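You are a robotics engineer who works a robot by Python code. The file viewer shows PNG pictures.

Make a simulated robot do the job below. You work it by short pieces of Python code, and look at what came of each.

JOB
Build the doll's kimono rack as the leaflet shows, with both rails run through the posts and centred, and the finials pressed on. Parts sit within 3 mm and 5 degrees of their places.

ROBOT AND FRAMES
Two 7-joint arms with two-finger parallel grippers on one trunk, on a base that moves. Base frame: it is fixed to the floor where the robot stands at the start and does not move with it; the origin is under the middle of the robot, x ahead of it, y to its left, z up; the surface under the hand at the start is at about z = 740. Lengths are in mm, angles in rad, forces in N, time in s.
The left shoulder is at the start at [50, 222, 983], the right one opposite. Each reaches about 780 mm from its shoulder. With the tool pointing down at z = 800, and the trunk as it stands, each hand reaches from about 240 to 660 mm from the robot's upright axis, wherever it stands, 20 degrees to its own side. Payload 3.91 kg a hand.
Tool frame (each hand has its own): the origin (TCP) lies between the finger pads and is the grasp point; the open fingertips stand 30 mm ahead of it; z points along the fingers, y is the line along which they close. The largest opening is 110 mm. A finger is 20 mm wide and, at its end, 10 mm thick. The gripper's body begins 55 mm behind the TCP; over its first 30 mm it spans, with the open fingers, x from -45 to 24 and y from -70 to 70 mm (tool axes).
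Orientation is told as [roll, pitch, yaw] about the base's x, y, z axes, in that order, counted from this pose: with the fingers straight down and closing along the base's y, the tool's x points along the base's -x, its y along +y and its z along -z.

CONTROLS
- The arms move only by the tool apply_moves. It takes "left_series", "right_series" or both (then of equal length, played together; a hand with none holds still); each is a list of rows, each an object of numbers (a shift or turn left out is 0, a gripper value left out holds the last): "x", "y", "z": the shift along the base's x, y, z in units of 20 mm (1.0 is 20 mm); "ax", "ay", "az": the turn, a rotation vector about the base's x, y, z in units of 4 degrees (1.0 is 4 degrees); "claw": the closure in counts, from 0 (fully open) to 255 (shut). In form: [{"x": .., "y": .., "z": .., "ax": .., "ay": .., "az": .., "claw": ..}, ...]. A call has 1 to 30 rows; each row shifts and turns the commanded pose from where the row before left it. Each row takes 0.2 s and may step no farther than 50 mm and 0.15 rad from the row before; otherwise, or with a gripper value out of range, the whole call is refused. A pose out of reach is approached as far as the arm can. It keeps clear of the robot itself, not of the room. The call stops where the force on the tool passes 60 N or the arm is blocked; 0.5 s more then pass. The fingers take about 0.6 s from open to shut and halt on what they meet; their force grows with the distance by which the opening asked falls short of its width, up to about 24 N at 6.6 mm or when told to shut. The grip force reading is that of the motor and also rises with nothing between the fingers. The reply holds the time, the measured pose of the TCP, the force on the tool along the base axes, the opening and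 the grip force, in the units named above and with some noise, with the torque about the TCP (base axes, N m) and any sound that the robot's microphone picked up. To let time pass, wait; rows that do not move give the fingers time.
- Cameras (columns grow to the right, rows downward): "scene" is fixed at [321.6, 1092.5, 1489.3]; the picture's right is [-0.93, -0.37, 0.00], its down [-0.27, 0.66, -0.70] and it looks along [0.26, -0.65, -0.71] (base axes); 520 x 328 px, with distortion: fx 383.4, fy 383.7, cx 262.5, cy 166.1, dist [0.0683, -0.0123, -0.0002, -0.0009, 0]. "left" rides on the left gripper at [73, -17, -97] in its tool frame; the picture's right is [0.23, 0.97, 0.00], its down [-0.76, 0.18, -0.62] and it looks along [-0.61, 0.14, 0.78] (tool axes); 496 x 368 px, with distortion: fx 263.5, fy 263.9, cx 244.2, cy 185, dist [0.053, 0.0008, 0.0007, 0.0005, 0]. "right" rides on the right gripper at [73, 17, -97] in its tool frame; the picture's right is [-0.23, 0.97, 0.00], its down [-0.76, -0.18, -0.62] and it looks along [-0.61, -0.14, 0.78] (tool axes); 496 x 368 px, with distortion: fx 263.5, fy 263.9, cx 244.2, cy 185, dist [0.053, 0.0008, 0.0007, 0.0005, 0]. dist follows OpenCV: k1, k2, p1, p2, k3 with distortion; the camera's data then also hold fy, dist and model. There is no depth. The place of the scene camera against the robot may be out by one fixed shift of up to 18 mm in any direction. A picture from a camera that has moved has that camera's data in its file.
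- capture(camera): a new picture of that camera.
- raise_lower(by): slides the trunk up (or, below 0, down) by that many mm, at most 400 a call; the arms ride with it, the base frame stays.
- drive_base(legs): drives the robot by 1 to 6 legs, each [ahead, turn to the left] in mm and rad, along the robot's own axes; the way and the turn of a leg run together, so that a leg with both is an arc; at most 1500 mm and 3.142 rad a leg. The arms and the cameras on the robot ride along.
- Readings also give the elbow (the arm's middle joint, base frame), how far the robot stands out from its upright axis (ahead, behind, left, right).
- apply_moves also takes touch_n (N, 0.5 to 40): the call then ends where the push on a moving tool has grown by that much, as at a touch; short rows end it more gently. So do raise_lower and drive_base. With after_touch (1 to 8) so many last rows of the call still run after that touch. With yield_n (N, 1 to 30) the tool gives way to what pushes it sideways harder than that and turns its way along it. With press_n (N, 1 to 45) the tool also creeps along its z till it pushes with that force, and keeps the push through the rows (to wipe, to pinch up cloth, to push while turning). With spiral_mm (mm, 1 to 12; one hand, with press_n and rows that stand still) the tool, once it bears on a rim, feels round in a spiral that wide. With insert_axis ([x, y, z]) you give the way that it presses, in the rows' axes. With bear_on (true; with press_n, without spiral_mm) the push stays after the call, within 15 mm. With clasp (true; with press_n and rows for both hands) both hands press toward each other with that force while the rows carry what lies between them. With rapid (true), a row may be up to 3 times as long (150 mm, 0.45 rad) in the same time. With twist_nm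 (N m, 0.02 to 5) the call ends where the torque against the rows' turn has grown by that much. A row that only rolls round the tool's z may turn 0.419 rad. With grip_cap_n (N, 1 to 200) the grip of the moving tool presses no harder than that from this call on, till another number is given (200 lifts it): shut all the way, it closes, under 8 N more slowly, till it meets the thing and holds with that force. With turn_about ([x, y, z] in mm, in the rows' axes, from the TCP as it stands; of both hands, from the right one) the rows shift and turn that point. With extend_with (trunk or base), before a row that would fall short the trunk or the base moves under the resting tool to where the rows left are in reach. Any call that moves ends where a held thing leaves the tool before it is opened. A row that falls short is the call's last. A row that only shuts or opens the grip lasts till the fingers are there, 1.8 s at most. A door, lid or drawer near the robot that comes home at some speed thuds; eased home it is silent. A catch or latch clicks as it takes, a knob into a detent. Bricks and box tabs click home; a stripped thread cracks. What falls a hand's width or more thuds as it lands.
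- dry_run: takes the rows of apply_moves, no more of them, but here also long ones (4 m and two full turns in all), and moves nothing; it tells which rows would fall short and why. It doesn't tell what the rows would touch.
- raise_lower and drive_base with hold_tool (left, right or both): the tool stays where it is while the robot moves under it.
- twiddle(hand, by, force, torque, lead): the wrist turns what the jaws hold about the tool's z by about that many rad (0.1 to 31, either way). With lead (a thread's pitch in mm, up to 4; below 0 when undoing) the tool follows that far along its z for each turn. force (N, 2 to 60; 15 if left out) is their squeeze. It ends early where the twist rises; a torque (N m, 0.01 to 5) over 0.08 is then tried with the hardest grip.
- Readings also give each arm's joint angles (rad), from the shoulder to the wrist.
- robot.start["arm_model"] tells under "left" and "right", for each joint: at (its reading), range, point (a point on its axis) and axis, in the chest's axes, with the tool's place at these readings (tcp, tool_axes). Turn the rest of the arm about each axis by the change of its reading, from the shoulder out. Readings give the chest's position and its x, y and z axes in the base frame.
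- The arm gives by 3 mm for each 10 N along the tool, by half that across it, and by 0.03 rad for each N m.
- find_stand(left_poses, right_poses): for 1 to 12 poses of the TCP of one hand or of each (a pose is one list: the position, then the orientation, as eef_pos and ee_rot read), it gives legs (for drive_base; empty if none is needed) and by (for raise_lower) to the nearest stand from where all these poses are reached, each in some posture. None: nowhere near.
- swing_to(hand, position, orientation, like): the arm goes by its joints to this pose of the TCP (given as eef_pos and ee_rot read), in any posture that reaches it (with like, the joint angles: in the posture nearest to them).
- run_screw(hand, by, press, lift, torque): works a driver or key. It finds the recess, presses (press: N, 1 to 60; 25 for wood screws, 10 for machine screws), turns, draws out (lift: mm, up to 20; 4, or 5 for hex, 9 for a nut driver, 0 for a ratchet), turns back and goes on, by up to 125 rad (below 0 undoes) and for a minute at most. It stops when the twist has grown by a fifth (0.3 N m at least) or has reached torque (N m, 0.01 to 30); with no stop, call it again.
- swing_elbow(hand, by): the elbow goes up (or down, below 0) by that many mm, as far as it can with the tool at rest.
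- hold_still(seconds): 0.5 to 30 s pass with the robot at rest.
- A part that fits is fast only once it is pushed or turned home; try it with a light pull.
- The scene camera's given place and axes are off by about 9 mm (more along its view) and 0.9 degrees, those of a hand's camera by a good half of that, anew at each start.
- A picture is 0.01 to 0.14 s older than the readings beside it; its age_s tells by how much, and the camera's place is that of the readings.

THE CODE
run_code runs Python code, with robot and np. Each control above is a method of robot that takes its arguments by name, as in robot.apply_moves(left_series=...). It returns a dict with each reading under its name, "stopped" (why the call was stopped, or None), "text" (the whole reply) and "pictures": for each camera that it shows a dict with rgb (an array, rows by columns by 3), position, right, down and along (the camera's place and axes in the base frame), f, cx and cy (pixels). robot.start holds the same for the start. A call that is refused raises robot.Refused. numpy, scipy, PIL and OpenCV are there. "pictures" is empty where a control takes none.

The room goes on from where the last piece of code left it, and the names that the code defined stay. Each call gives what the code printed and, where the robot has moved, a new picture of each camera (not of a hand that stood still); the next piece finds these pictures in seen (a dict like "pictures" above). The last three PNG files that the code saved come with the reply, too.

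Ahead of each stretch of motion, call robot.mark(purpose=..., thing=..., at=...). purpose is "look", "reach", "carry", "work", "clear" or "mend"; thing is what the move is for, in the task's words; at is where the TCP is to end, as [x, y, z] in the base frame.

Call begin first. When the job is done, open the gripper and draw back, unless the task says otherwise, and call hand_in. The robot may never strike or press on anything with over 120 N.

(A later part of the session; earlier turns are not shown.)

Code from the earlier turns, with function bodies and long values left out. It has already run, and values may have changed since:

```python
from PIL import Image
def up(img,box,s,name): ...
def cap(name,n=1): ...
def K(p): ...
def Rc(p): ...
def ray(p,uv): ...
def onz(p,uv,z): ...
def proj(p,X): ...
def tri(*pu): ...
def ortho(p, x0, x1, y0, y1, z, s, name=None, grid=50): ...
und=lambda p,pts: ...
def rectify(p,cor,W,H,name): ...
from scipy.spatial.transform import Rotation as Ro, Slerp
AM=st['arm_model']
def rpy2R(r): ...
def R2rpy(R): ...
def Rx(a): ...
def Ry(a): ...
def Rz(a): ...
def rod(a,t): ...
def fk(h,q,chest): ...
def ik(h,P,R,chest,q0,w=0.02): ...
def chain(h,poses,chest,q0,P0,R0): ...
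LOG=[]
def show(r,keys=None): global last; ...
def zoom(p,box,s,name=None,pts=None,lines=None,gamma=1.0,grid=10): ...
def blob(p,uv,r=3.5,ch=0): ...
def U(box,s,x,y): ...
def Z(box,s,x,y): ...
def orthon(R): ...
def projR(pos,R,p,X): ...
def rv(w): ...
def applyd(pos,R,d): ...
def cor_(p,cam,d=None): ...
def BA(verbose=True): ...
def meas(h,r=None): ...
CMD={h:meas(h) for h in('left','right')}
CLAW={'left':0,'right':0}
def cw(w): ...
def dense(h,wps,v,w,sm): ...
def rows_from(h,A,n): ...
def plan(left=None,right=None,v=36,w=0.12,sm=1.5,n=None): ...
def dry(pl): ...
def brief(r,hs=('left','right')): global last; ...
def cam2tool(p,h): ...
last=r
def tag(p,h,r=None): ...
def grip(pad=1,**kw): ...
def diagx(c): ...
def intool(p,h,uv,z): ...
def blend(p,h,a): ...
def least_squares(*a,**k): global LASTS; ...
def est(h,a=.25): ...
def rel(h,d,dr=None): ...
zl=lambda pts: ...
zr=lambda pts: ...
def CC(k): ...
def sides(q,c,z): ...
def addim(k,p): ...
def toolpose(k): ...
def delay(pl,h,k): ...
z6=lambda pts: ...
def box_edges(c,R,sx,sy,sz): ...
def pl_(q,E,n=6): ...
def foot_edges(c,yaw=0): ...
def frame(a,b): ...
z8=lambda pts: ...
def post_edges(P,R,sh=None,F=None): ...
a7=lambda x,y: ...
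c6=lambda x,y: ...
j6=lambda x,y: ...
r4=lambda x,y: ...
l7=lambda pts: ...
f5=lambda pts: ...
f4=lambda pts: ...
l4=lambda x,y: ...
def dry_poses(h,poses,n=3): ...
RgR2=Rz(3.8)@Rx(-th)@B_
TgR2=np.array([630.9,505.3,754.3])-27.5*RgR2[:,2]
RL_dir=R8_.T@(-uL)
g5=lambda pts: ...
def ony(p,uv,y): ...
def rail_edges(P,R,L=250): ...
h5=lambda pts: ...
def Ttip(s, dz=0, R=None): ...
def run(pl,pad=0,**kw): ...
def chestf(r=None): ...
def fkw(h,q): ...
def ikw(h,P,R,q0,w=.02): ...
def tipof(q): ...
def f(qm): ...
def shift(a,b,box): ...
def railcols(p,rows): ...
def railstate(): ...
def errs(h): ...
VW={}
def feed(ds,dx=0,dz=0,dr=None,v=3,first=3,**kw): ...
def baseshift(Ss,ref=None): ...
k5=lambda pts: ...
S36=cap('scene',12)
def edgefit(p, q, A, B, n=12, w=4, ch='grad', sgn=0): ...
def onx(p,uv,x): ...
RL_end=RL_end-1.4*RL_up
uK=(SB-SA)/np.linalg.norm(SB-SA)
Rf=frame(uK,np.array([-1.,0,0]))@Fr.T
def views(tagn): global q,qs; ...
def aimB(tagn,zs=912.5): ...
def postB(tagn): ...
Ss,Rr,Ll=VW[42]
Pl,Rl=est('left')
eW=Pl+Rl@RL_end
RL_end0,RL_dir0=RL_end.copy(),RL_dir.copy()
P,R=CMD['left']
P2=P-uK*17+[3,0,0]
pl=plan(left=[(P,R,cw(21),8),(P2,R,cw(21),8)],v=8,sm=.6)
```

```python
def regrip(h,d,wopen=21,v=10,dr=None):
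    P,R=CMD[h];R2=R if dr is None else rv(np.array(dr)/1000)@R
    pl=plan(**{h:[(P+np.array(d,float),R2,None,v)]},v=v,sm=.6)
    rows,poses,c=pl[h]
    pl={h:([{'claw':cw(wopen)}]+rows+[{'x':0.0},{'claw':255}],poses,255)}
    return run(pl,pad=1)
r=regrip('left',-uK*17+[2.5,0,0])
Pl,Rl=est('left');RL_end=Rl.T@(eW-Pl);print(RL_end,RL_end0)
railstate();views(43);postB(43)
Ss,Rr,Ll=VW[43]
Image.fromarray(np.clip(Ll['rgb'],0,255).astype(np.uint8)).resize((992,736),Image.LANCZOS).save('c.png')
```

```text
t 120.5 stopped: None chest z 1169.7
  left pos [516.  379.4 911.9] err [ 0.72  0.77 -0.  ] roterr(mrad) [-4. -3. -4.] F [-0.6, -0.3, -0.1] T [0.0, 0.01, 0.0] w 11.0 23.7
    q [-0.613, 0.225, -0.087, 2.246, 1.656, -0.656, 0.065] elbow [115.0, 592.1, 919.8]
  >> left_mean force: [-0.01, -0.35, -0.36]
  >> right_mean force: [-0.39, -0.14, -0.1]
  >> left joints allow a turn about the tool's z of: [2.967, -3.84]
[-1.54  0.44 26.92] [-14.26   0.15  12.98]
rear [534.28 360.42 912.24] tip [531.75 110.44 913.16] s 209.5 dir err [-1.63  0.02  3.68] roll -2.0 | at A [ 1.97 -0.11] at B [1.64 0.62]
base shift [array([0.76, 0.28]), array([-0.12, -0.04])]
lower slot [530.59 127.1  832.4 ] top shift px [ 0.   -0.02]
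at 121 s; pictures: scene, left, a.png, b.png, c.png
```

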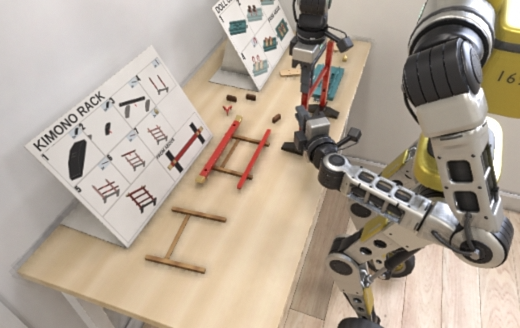

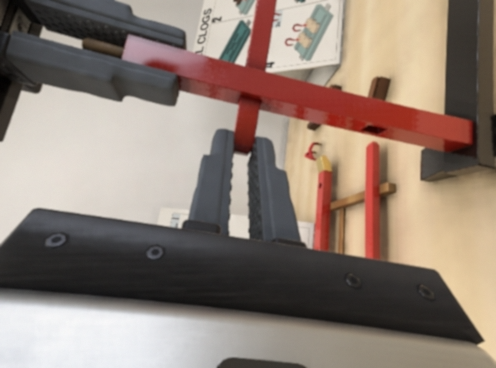

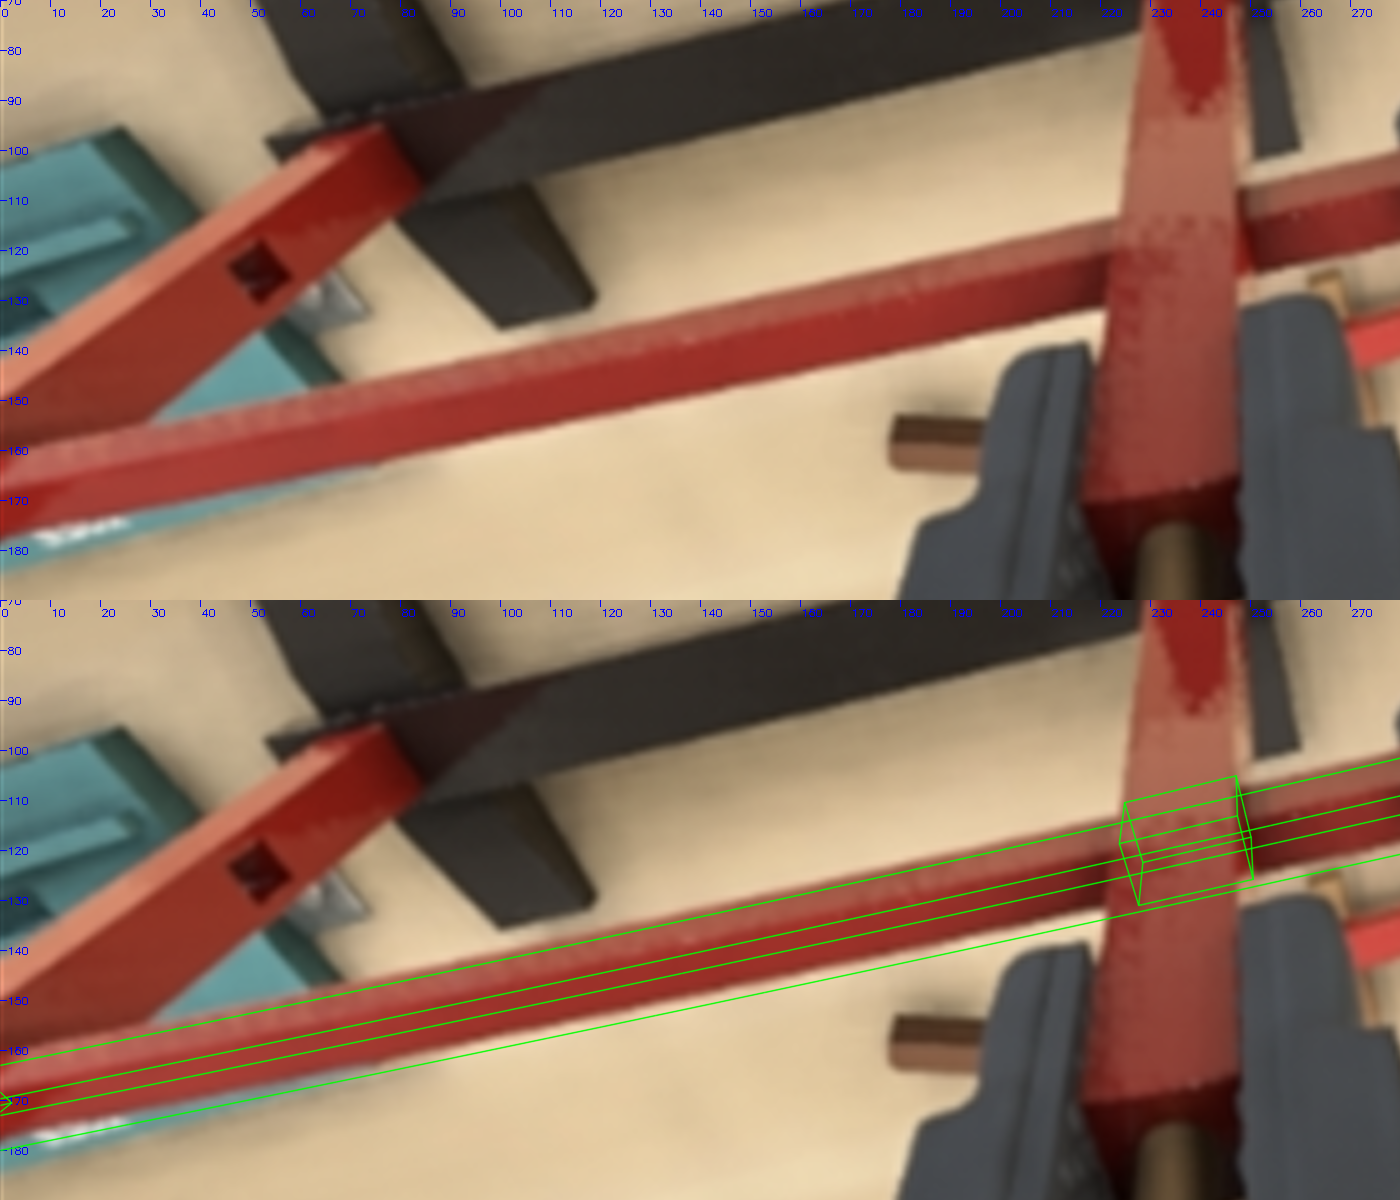

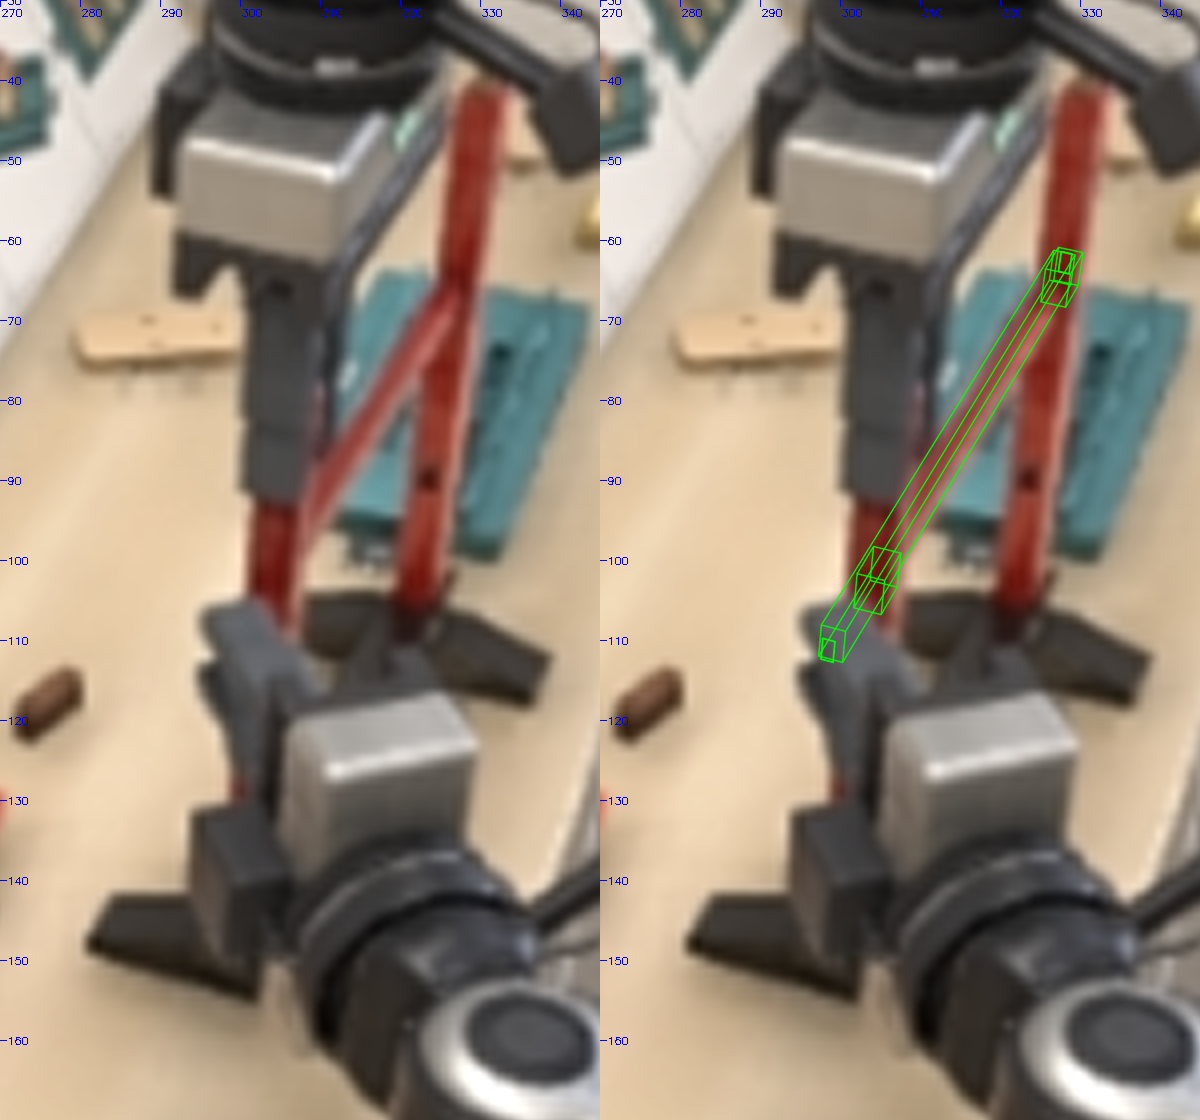

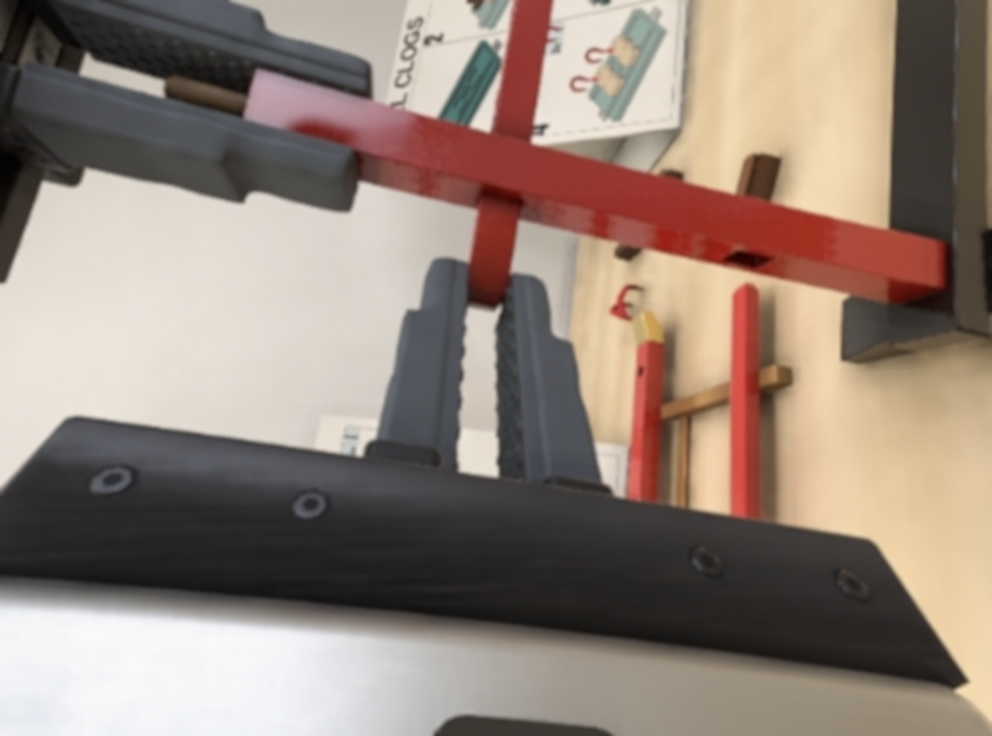

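```python
P,R=CMD['left']
robot.mark(purpose='work',thing='upper rail, centred',at=list(P+uK*14.5))
r=feed(14.5,dx=-1.0,v=3,first=3,touch_n=3)
railstate();views(44);postB(44)
Ss,Rr,Ll=VW[44]
Image.fromarray(np.clip(Ll['rgb'],0,255).astype(np.uint8)).resize((992,736),Image.LANCZOS).save('c.png')
```

```text
t 122.5 stopped: None chest z 1169.7
  left pos [515.7 363.2 913.8] err [ 1.54 -0.93  1.9 ] roterr(mrad) [ 1. -2. -4.] F [-0.5, -0.6, -0.5] T [0.04, 0.04, 0.0] w 11.0 23.9
    q [-0.6, 0.208, -0.138, 2.248, 1.595, -0.63, 0.087] elbow [116.8, 582.0, 920.4]
  >> left_mean force: [-0.34, 0.51, -0.01]
  >> right_mean force: [0.51, -0.17, -0.2]
  >> left joints allow a turn about the tool's z of: [2.967, -3.84]
rear [533.85 345.18 911.99] tip [531.15  95.19 912.21] s 224.7 dir err [-2.34  0.02  0.9 ] roll -1.2 | at A [ 1.68 -0.49] at B [ 1.21 -0.31]
base shift [array([0.05, 0.92]), array([-0.36, -0.2 ])]
lower slot [530.45 127.06 832.4 ] top shift px [ 0.   -0.08]
at 123 s; pictures: scene, left, a.png, b.png, c.png
```

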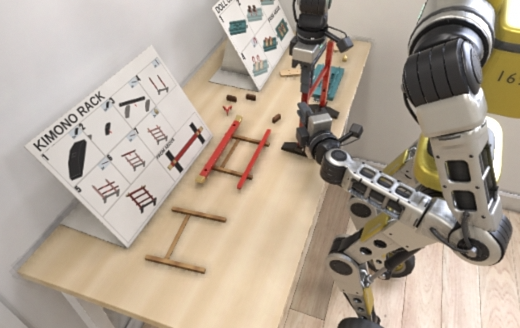

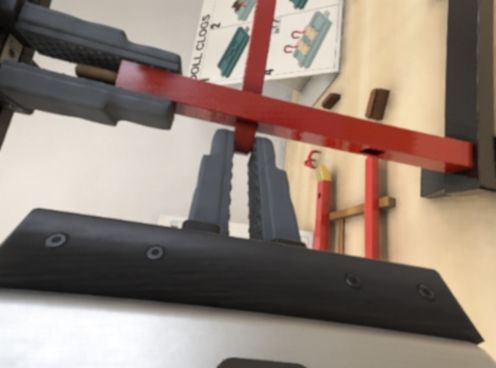

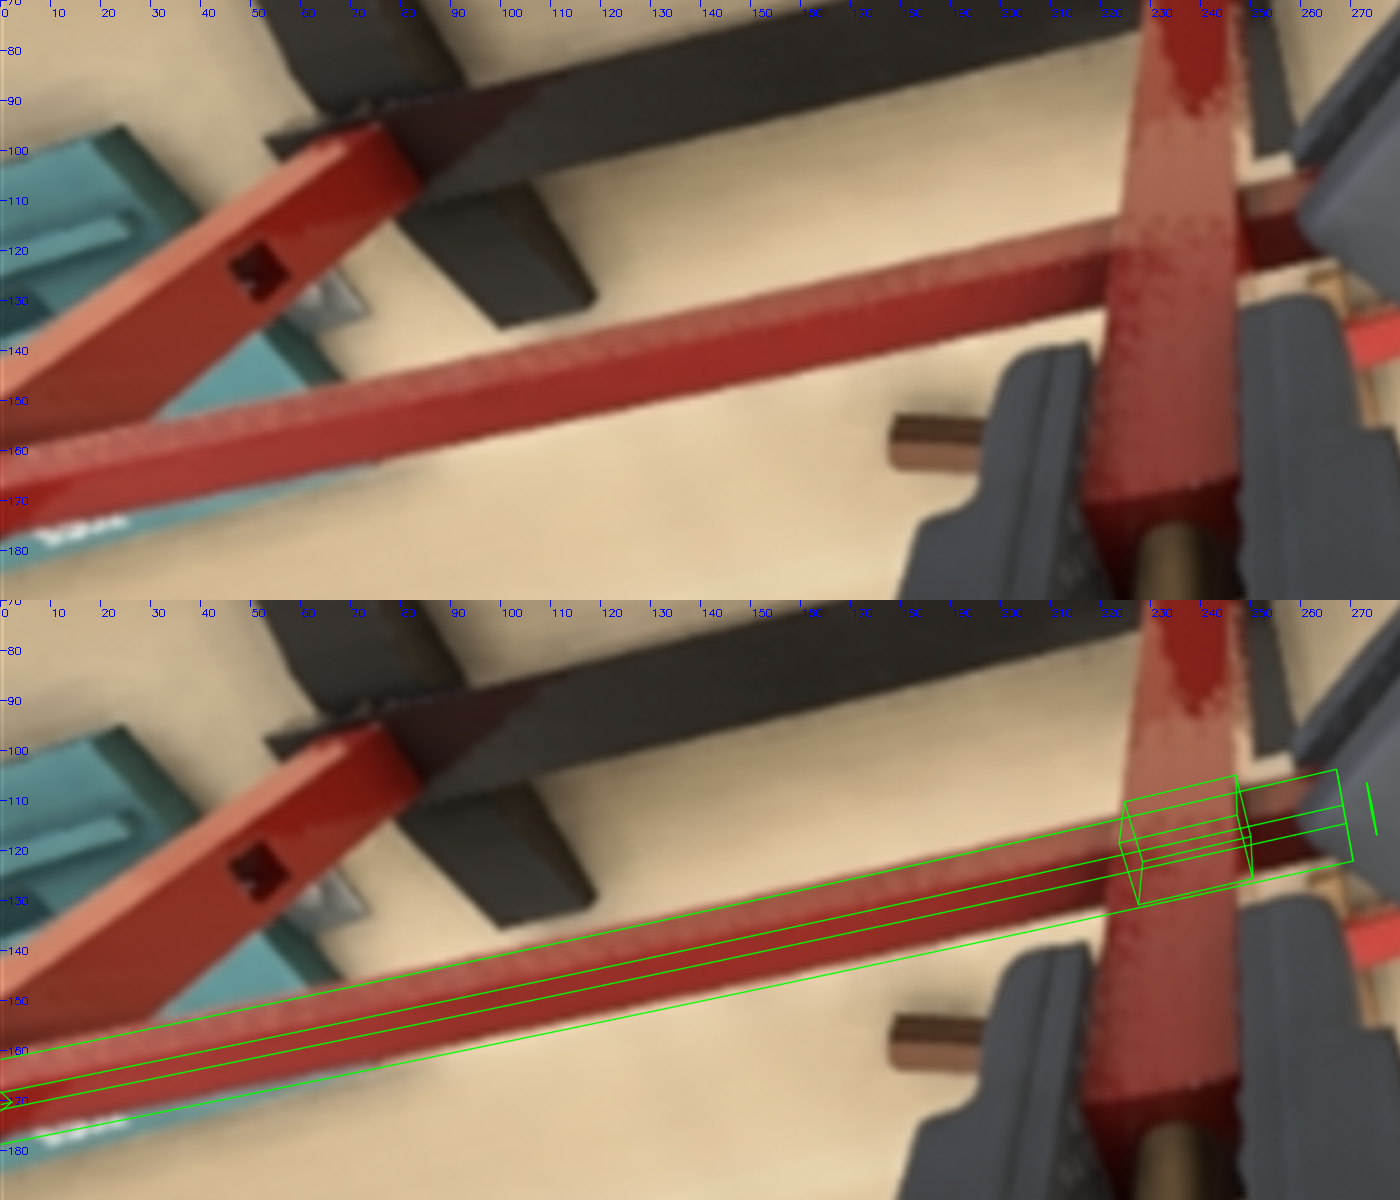

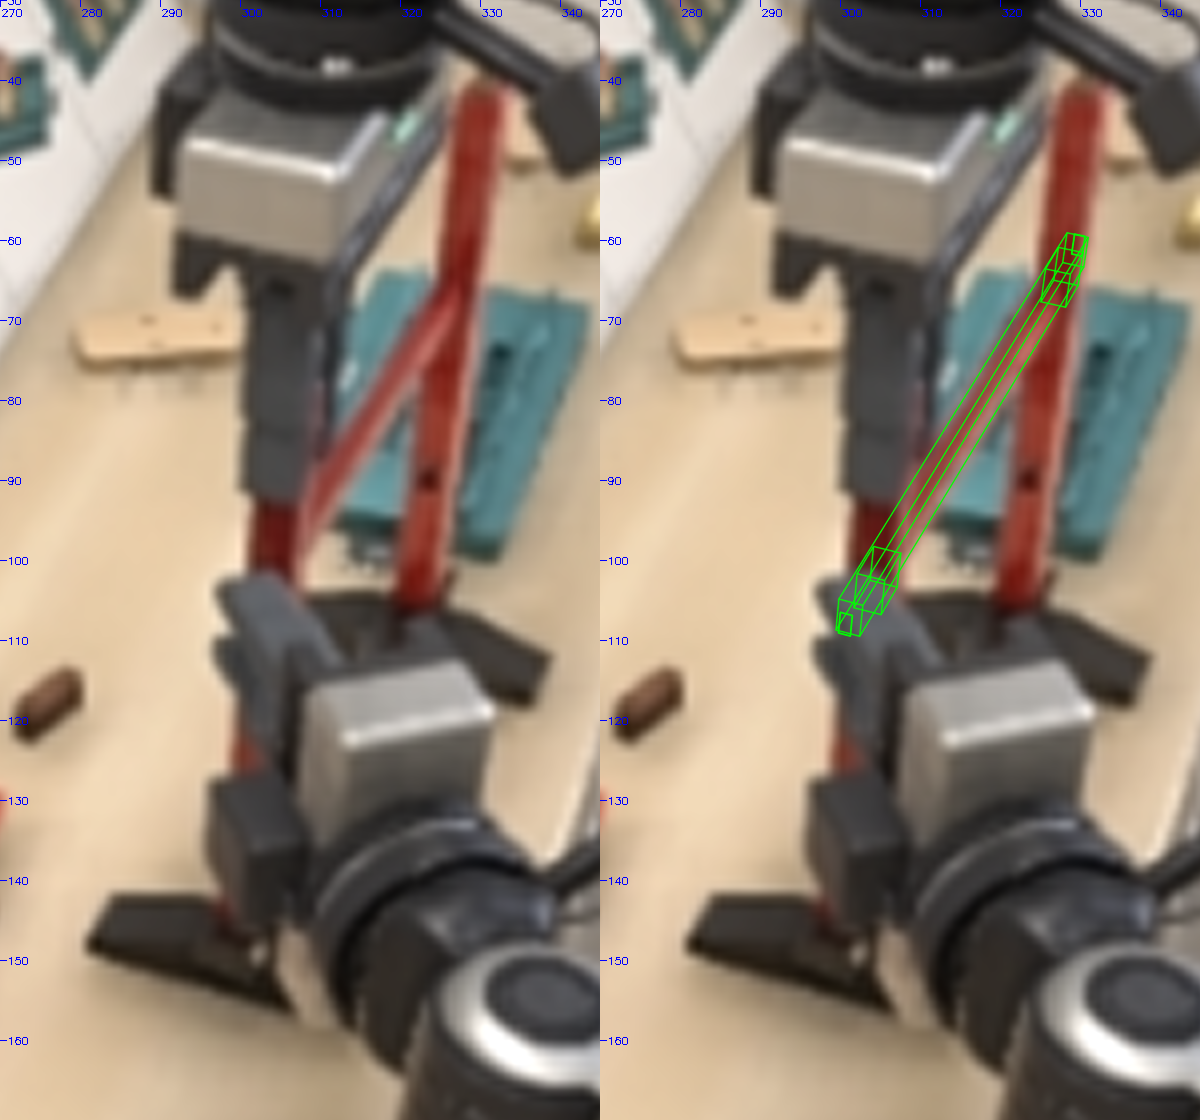

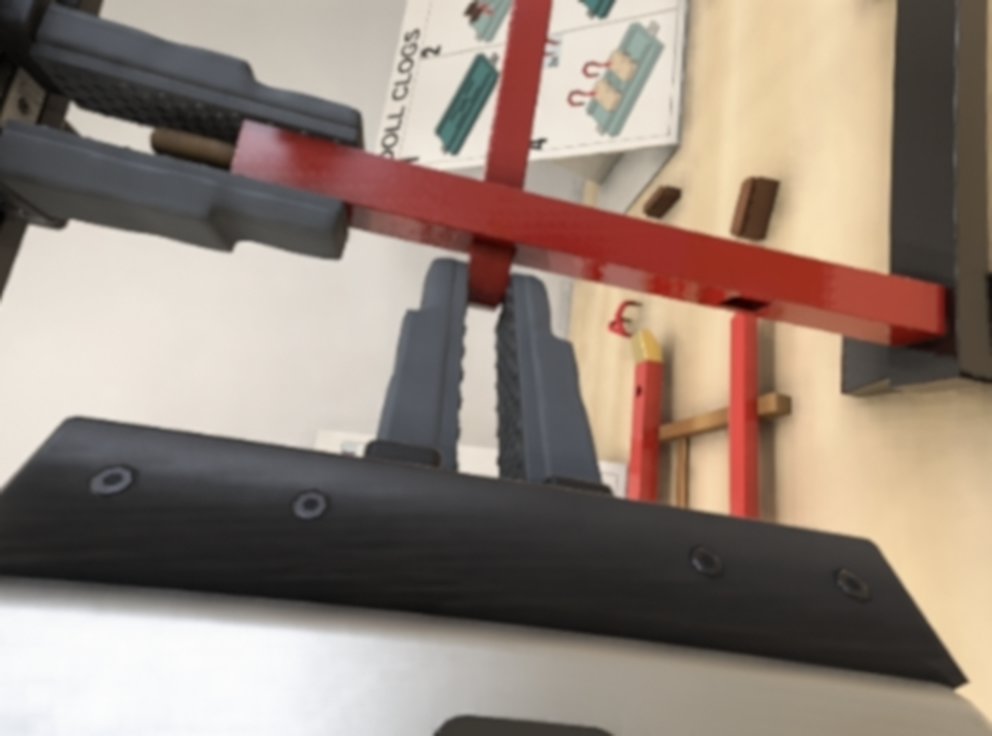

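```python
Ll=tag(cap('left',12),'left');ql=cor_(blend(Ll,'left',.25),'left')
Pl,Rl=est('left')
E=rail_edges(Pl,Rl)+box_edges(np.array([531.5,319.9,877.3]),np.eye(3),16,16,210)
ls=[l[(np.abs(l-250)<420).all(1)] for l in pl_(ql,E,60)];ls=[l for l in ls if len(l)>1]
a=zoom(Ll,(205,80,295,165),8,gamma=.7);b=zoom(Ll,(205,80,295,165),8,lines=ls,gamma=.7)
Image.fromarray(np.hstack([a,b])).save('a.png')
print(ql['position'])
def orthox(p,x,y0,y1,z0,z1,s,name=None,grid=5,gamma=.7):
    import cv2
    ys=np.arange(y1,y0,-1/s);zs=np.arange(z1,z0,-1/s);Y,Zz=np.meshgrid(ys,zs)
    U=proj(p,np.c_[np.full(Y.size,x),Y.ravel(),Zz.ravel()]).reshape(Y.shape+(2,)).astype(np.float32)
    im=cv2.remap(np.asarray(p['rgb'],np.float32),U[...,0],U[...,1],cv2.INTER_CUBIC);im=(255*(np.clip(im,0,255)/255)**gamma).astype(np.uint8).copy()
    for y in np.arange(np.ceil(y0/grid)*grid,y1,grid):
        c=int((y1-y)*s);cv2.line(im,(c,0),(c,12),(0,0,255),1);cv2.putText(im,str(int(y)),(c-12,24),0,.35,(0,0,255),1)
        for z in np.arange(np.ceil(z0/grid)*grid,z1,grid): cv2.circle(im,(c,int((z1-z)*s)),1,(0,255,0),-1)
    for z in np.arange(np.ceil(z0/grid)*grid,z1,grid):
        c=int((z1-z)*s);cv2.putText(im,str(int(z)),(0,c+4),0,.35,(0,0,255),1)
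    if name: Image.fromarray(im).save(name)
    return im
orthox(ql,527.5,290,365,890,935,14,'b.png');
```

```text
[390.57 395.79 929.13]
at 123 s; pictures: a.png, b.png
```

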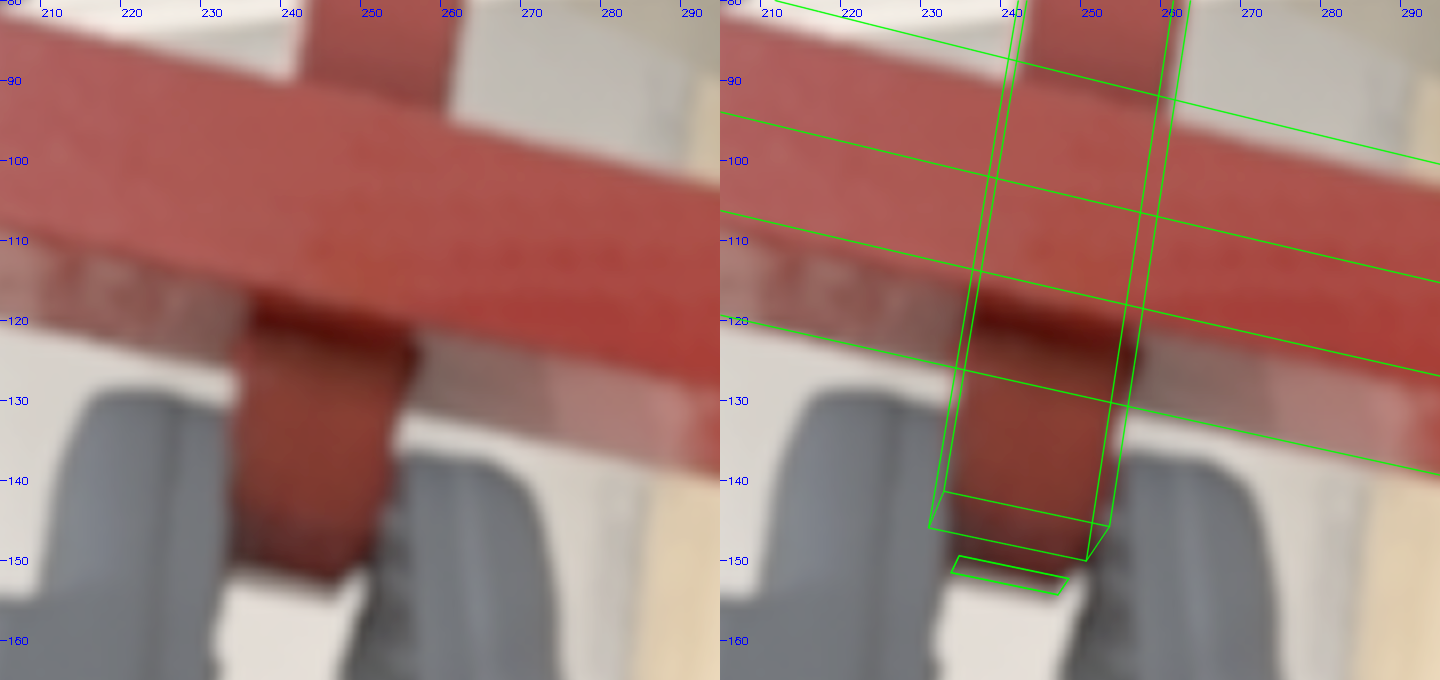

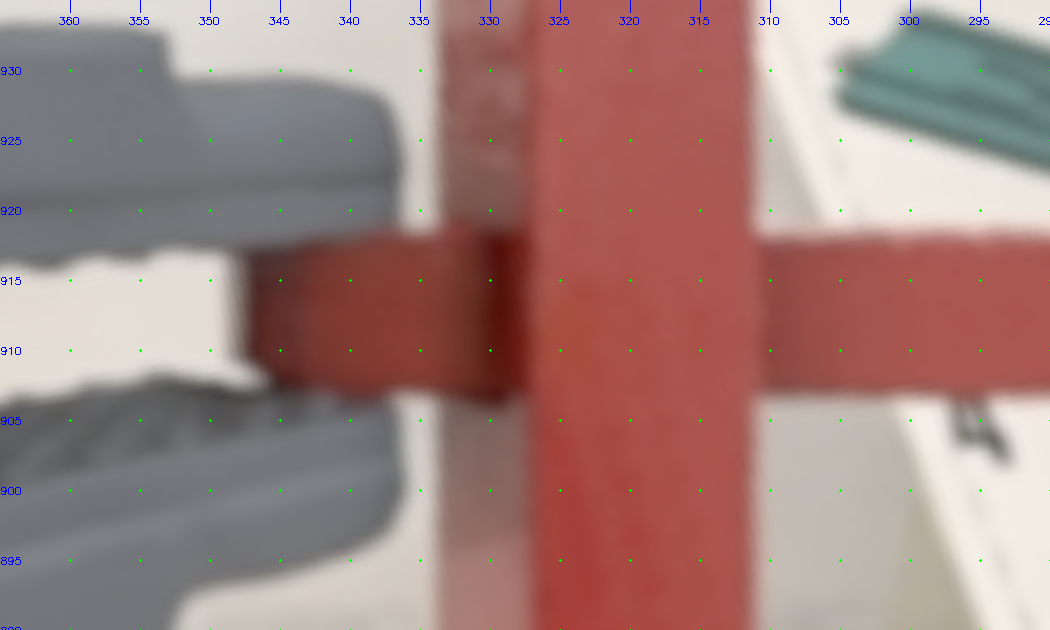

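```python
for i,l in enumerate(LOG):
    if l['t']>55: print(i,l['t'],np.round(l['left_eef_pos']),np.round(l['left_ee_rot'],2),l['left_joint angles'],np.round(l['left_elbow']),l['chest position'][2],l['stopped'])
am=robot.start['arm_model']['left']
print(am)
print(TgR2,RgR2)
```

```text
21 55.3 [663. 775. 774.] [ 0.    0.61 -1.42] [1.826, 1.068, -2.121, 1.559, 1.21, -1.62, -0.897] [ 425.  768. 1020.] 989.2 None
22 56.1 [663. 775. 774.] [ 0.    0.61 -1.42] [1.826, 1.07, -2.121, 1.56, 1.208, -1.62, -0.897] [ 425.  768. 1020.] 989.2 None
23 60.6 [530. 348. 832.] [ 0.   -0.96 -1.57] [1.604, 1.066, -1.833, 2.313, 1.934, -0.501, -0.625] [428. 766. 994.] 995.4 None
24 62.7 [529. 346. 817.] [-0.   -0.96 -1.57] [1.569, 1.054, -1.852, 2.306, 1.883, -0.478, -0.618] [431. 768. 990.] 995.1 stopped in row 8 (left hand): the force on the tool changed by as much as was asked; the commanded pose now lies on the row's line, as far along as the tool got
25 65.0 [531. 347. 802.] [ 0.   -0.96 -1.57] [1.522, 1.047, -1.855, 2.283, 1.871, -0.456, -0.656] [432. 764. 977.] 995.2 stopped in row 9 (left hand): the force on the tool changed by as much as was asked; the commanded pose now lies on the row's line, as far along as the tool got
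26 65.6 [531. 347. 802.] [ 0.   -0.96 -1.57] [1.522, 1.047, -1.855, 2.283, 1.871, -0.456, -0.656] [432. 764. 977.] 995.3 None
27 72.9 [604. 823. 821.] [0.   0.87 1.72] [1.421, 1.374, -1.616, 0.836, 2.487, -1.745, 1.204] [349. 807. 988.] 1000.4 None
28 74.5 [603. 821. 773.] [0.   0.87 1.72] [1.279, 1.326, -1.632, 0.784, 2.56, -1.674, 1.093] [357. 802. 971.] 1000.4 None
29 75.3 [603. 821. 773.] [0.   0.87 1.72] [1.279, 1.328, -1.632, 0.784, 2.56, -1.674, 1.093] [357. 802. 971.] 1000.4 None
30 75.9 [603. 821. 773.] [0.   0.87 1.72] [1.279, 1.326, -1.632, 0.784, 2.56, -1.674, 1.093] [357. 802. 971.] 1000.4 None
31 78.7 [603. 820. 942.] [0.   0.87 1.72] [1.283, 1.325, -1.644, 0.78, 2.567, -1.67, 1.087] [ 358.  802. 1144.] 1172.0 None
32 81.8 [535. 673. 921.] [-1.35  0.29  0.75] [2.058, 2.054, -2.553, 1.808, 2.861, -0.892, -0.124] [ 165.  794. 1093.] 1169.0 None
33 87.2 [529. 705. 895.] [0.19 0.92 1.86] [-0.583, 1.374, 0.232, 1.511, 2.375, -1.386, 1.395] [ 258.  812. 1114.] 1168.7 None
34 89.6 [516. 638. 912.] [-1.57  0.    0.69] [-0.627, 0.497, 0.586, 1.82, 2.311, -1.223, -0.096] [129. 680. 953.] 1170.2 None
35 91.5 [514. 592. 914.] [-1.57  0.    0.69] [-0.66, 0.449, 0.513, 1.953, 2.25, -1.114, -0.08] [116. 661. 951.] 1170.3 None
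36 95.0 [514. 557. 914.] [-1.57  0.    0.69] [-0.67, 0.405, 0.442, 2.039, 2.18, -1.037, -0.066] [114. 650. 946.] 1170.3 None
37 96.4 [515. 550. 912.] [-1.57  0.    0.69] [-0.667, 0.396, 0.424, 2.051, 2.164, -1.021, -0.063] [113. 650. 948.] 1170.3 stopped in row 5 (left hand): the force on the tool changed by as much as was asked; the commanded pose now lies on the row's line, as far along as the tool got
38 97.9 [515. 558. 912.] [-1.57  0.    0.69] [-0.665, 0.403, 0.443, 2.032, 2.182, -1.044, -0.066] [114. 649. 948.] 1170.3 None
39 102.6 [516. 558. 912.] [-1.57  0.    0.69] [-0.663, 0.403, 0.442, 2.03, 2.18, -1.044, -0.068] [115. 652. 946.] 1170.8 None
40 104.2 [516. 558. 912.] [-1.57  0.    0.69] [-0.665, 0.405, 0.445, 2.035, 2.18, -1.04, -0.063] [115. 651. 945.] 1169.7 None
41 106.0 [516. 558. 912.] [-1.57  0.    0.69] [-0.665, 0.405, 0.445, 2.035, 2.18, -1.042, -0.063] [115. 651. 945.] 1169.7 None
42 114.2 [514. 389. 912.] [-1.58  0.    0.68] [-0.627, 0.236, -0.049, 2.246, 1.705, -0.684, 0.042] [110. 592. 925.] 1169.7 None
43 116.8 [514. 371. 912.] [-1.58  0.    0.69] [-0.62, 0.209, -0.108, 2.25, 1.637, -0.646, 0.056] [114. 586. 922.] 1169.7 None
44 118.4 [515. 361. 912.] [-1.58  0.    0.68] [-0.607, 0.199, -0.143, 2.25, 1.592, -0.628, 0.079] [114. 579. 918.] 1169.7 None
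45 120.5 [516. 379. 912.] [-1.58  0.    0.68] [-0.613, 0.225, -0.087, 2.246, 1.656, -0.656, 0.065] [115. 592. 920.] 1169.7 None
46 122.5 [516. 363. 914.] [-1.57  0.    0.69] [-0.6, 0.208, -0.138, 2.248, 1.595, -0.63, 0.087] [117. 582. 920.] 1169.7 None
{'at': [0.12776, 2.09178, 0.2625, 1.55579, 2.12005, -1.93225, 0.12392], 'range': [[-1.15192, 2.96706], [-0.40143, 2.56563], [-2.56563, 2.56563], [0.03491, 2.51327], [-2.86234, 2.86234], [-2.00713, 2.00713], [-3.00197, 3.00197]], 'point': [[50.0, 157.8, 0.0], [50.0, 222.2, 0.0], [44.3, 299.7, 44.1], [49.7, 477.8, 153.9], [133.7, 484.4, 196.2], [315.5, 461.7, 265.5], [315.5, 461.7, 210.5]], 'axis': [[0.0, -1.0, 0.0], [0.9918, 0.0, 0.1275], [0.0635, -0.8673, -0.4937], [0.3641, 0.4808, -0.7977], [-0.9281, 0.1162, -0.3537], [-0.1241, -0.9923, -0.0002], [-0.0001, -0.0002, 1.0]], 'slides': [False, False, False, False, False, False, False], 'tcp': [315.5, 461.7, 75.5], 'tool_axes': [[-1.0, 0.0006, -0.0001], [0.0006, 1.0, 0.0002], [0.0001, 0.0002, -1.0]]}
[629.5  526.32 771.98] [[ 0.04 -1.    0.05]
 [-0.64 -0.07 -0.76]
 [ 0.77 -0.   -0.64]]
at 123 s; pictures: none, as the robot has not moved
```

```python
def simpath(h,q,poses,step=8,show=6,w=.02):
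    q=np.array(q,float);P0,R0,_=fkw(h,q);out=[]
    for P,R in poses:
        P=np.array(P,float);a=Ro.from_matrix(R@R0.T).as_rotvec();n=int(max(np.linalg.norm(P-P0)/step,np.linalg.norm(a)/.03,1))
        for s in np.arange(1,n+1)/n:
            q,e,an,pts=ikw(h,P0+(P-P0)*s,rv(a*s)@R0,q,w);out.append((q.copy(),e,an,pts))
        print('  ->',np.round(P),np.round(q,2),'err',round(e,1),round(an,3),'elbow',np.round(pts[3]),'wrist',np.round(pts[5]))
        P0,R0=P,R
    return out
q34=LOG[34]['left_joint angles']
o=simpath('left',q34,[([514,557,914],Rf),([514,389,912],Rf)])
print('31->32');o=simpath('left',LOG[31]['left_joint angles'],[([535,673,921],rpy2R([-1.35,.29,.75]))])
print('pick')
qn=last['left_joint angles']
o=simpath('left',qn,[([516,420,912],Rf),(TgR2+[0,10,60],RgR2),(TgR2,RgR2),(TgR2+[0,10,50],RgR2),([514,610,832],Rf),([514,363,832],Rf)])
```

```text
  -> [514. 557. 914.] [-0.53  0.17  0.58  2.04  1.96 -1.29  0.08] err 0.0 0.0 elbow [131. 584. 910.] wrist [394. 704. 914.]
  -> [514. 389. 912.] [-0.62  0.32 -0.09  2.25  1.75 -0.59  0.03] err 0.0 0.0 elbow [116. 614. 928.] wrist [394. 536. 912.]
31->32
  -> [535. 673. 921.] [-0.44  0.48  0.75  1.81  1.98 -1.41  0.5 ] err 0.0 0.0 elbow [169. 672. 930.] wrist [417. 817. 961.]
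pick
  -> [516. 420. 912.] [-0.64  0.28  0.04  2.23  1.82 -0.72  0.01] err 0.0 0.0 elbow [110. 608. 929.] wrist [396. 567. 912.]
  -> [630. 536. 832.] [ 0.3   0.91 -0.48  1.55  1.81 -1.23  1.73] err 0.0 0.0 elbow [342. 748. 994.] wrist [620. 682. 954.]
  -> [630. 526. 772.] [ 0.29  0.8  -0.53  1.39  1.76 -1.19  1.6 ] err 0.0 0.0 elbow [346. 725. 969.] wrist [620. 672. 894.]
  -> [630. 536. 822.] [ 0.31  0.9  -0.5   1.52  1.81 -1.22  1.7 ] err 0.0 0.0 elbow [343. 747. 992.] wrist [620. 682. 944.]
  -> [514. 610. 832.] [-0.45  0.25  0.58  1.62  2.05 -1.42 -0.19] err 0.0 0.0 elbow [157. 608. 905.] wrist [394. 757. 832.]
  -> [514. 363. 832.] [-0.57  0.19 -0.17  1.95  1.92 -0.66 -0.35] err 0.0 0.0 elbow [124. 577. 912.] wrist [394. 510. 832.]
at 123 s; pictures: none, as the robot has not moved
```

```python
def jac(h,q):
    p,R,_=fkw(h,q);J=np.zeros((6,7))
    for i in range(7):
        d=np.zeros(7);d[i]=1e-4;p2,R2,_=fkw(h,q+d);J[:3,i]=(p2-p)/1e-4/1000;J[3:,i]=Ro.from_matrix(R2@R.T).as_rotvec()/1e-4
    return p,R,J
def simmin(h,q,poses,step=6,k=0,verbose=True):
    q=np.array(q,float);P0,R0,_=fkw(h,q);out=[];lo,hi=np.array(AM[h]['range']).T
    for P,R in poses:
        P=np.array(P,float);a=Ro.from_matrix(R@R0.T).as_rotvec();n=int(max(np.linalg.norm(P-P0)/step,np.linalg.norm(a)/.02,1));seg=[]
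        for s in np.arange(1,n+1)/n:
            for it in range(2):
                p,r,J=jac(h,q);e=np.r_[(P0+(P-P0)*s-p)/1000,Ro.from_matrix(rv(a*s)@R0@r.T).as_rotvec()]
                Ji=J.T@np.linalg.inv(J@J.T+1e-6*np.eye(6));q=q+Ji@e
            seg.append(q.copy())
        out+=seg;pts=fkw(h,q)[2];seg=np.array(seg)
        if verbose: print('  ->',np.round(P),np.round(q,2),'elbow',np.round(pts[3]),'wrist',np.round(pts[5]),'margin',np.round(min((seg-lo).min(),(hi-seg).min()),2),'q2max',seg[:,1].max().round(2))
        P0,R0=P,R
    return np.array(out)
o=simmin('left',q34,[([514,557,914],Rf),([514,389,912],Rf)]);print(LOG[36]['left_joint angles'],LOG[42]['left_joint angles'])
print('31->32');o=simmin('left',LOG[31]['left_joint angles'],[([535,673,921],rpy2R([-1.35,.29,.75]))]);print(LOG[32]['left_joint angles'])
print('pick')
o=simmin('left',qn,[([516,420,912],Rf),(TgR2+[0,10,60],RgR2),(TgR2,RgR2),(TgR2+[0,10,50],RgR2),([514,610,832],Rf),([514,363,832],Rf)])
```

```text
-> [514. 557. 914.] [-0.67  0.4   0.45  2.04  2.18 -1.04 -0.06] elbow [112. 648. 946.] wrist [394. 704. 914.] margin 0.47 q2max 0.49
  -> [514. 389. 912.] [-0.63  0.24 -0.06  2.25  1.7  -0.67  0.04] elbow [111. 595. 924.] wrist [394. 536. 912.] margin 0.26 q2max 0.4
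[-0.67, 0.405, 0.442, 2.039, 2.18, -1.037, -0.066] [-0.627, 0.236, -0.049, 2.246, 1.705, -0.684, 0.042]
31->32
  -> [535. 673. 921.] [ 1.34  1.79 -2.16  1.81  3.43 -0.89 -0.58] elbow [ 218.  816. 1170.] wrist [417. 817. 961.] margin -0.57 q2max 1.8
[2.058, 2.054, -2.553, 1.808, 2.861, -0.892, -0.124]
pick
  -> [516. 420. 912.] [-0.64  0.27  0.05  2.23  1.81 -0.73  0.02] elbow [110. 605. 928.] wrist [396. 567. 912.] margin 0.26 q2max 0.27
  -> [630. 536. 832.] [ 0.22  0.76 -0.25  1.55  1.63 -1.4   1.76] elbow [334. 720. 960.] wrist [620. 682. 954.] margin 0.28 q2max 0.77
  -> [630. 526. 772.] [ 0.21  0.67 -0.3   1.39  1.58 -1.34  1.62] elbow [336. 699. 942.] wrist [620. 672. 894.] margin 0.61 q2max 0.75
  -> [630. 536. 822.] [ 0.21  0.75 -0.25  1.52  1.63 -1.39  1.73] elbow [334. 718. 957.] wrist [620. 682. 944.] margin 0.62 q2max 0.75
  -> [514. 610. 832.] [-0.48  0.31  0.52  1.62  2.12 -1.36 -0.23] elbow [151. 624. 913.] wrist [394. 757. 832.] margin 0.63 q2max 0.78
  -> [514. 363. 832.] [-0.58 -0.09  0.04  1.95  1.67 -0.95 -0.26] elbow [116. 496. 911.] wrist [394. 510. 832.] margin 0.31 q2max 0.3
at 123 s; pictures: none, as the robot has not moved
```

```python
P,R=CMD['left']
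Pm=P-uK*28
Ppre=TgR2+[0,0,48]
Rmid=rv(Ro.from_matrix(RgR2@R.T).as_rotvec()*.3)@R
CLAW['left']=cw(28)
pl=plan(left=[(Pm,R,None,14),(np.array([545,455,895.]),Rmid,None,28),(Ppre,RgR2,None,28)],v=28,w=.11,sm=1.2)
rows,poses,c=pl['left'];print(len(rows))
o=simmin('left',last['left_joint angles'],poses[3::4]+[poses[-1]])
pl={'left':([{'claw':cw(28)}]+rows,[CMD['left']]+poses,c)}
if dry(pl):
    robot.mark(purpose='reach',thing='second rail',at=list(Ppre))
    r=run(pl,pad=1)
```

```text
19
  -> [520. 403. 909.] [-0.62  0.29 -0.02  2.26  1.65 -0.67  0.2 ] elbow [116. 608. 925.] wrist [399. 549. 918.] margin 0.26 q2max 0.29
  -> [548. 458. 892.] [-0.5   0.52  0.08  2.23  1.47 -0.78  0.95] elbow [160. 671. 934.] wrist [440. 602. 950.] margin 0.25 q2max 0.52
  -> [582. 486. 863.] [-0.26  0.66  0.01  2.05  1.44 -1.01  1.42] elbow [226. 703. 937.] wrist [505. 630. 959.] margin 0.29 q2max 0.66
  -> [615. 514. 833.] [ 0.05  0.71 -0.14  1.73  1.53 -1.28  1.68] elbow [299. 711. 943.] wrist [583. 659. 952.] margin 0.48 q2max 0.71
  -> [630. 526. 820.] [ 0.2   0.69 -0.22  1.54  1.57 -1.42  1.75] elbow [333. 706. 947.] wrist [620. 672. 942.] margin 0.59 q2max 0.71
20 rows: every row is in reach
t 127.3 stopped: None chest z 1169.7
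  left pos [631.7 526.2 820.8] err [ 2.2  -0.12  0.82] roterr(mrad) [-4.  2. -3.] F [0.0, 0.5, -0.9] T [0.0, -0.02, 0.0] w 27.8 0.0
    q [0.216, 0.705, -0.237, 1.529, 1.59, -1.407, 1.747] elbow [332.8, 711.3, 947.5]
  >> left joints allow a turn about the tool's z of: [4.712, -1.222]
at 127 s; pictures: scene, left
```

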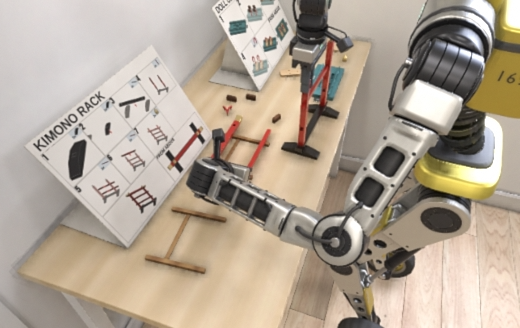

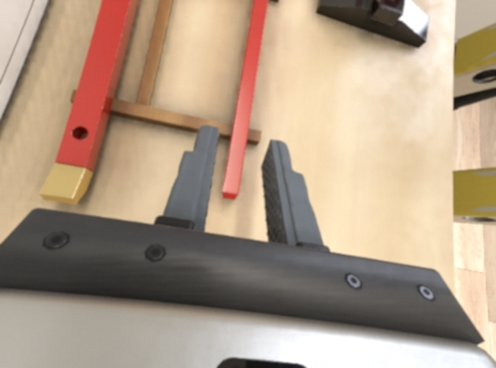

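```python
L45=tag(cap('left',12),'left');ql=cor_(blend(L45,'left',.25),'left')
ortho(ql,590,780,370,570,756.7,5,'a.png',grid=10)
R45=tag(cap('right',10),'right');S45=cap('scene',16)
Image.fromarray(zoom(R45,(150,60,330,190),6)).save('b.png')
Image.fromarray(zoom(S45,(270,30,345,170),8)).save('c.png')
print(baseshift(S45,S36))
```

```text
[array([-0.16, -0.19]), array([-0.04,  0.04])]
at 127 s; pictures: a.png, b.png, c.png
```

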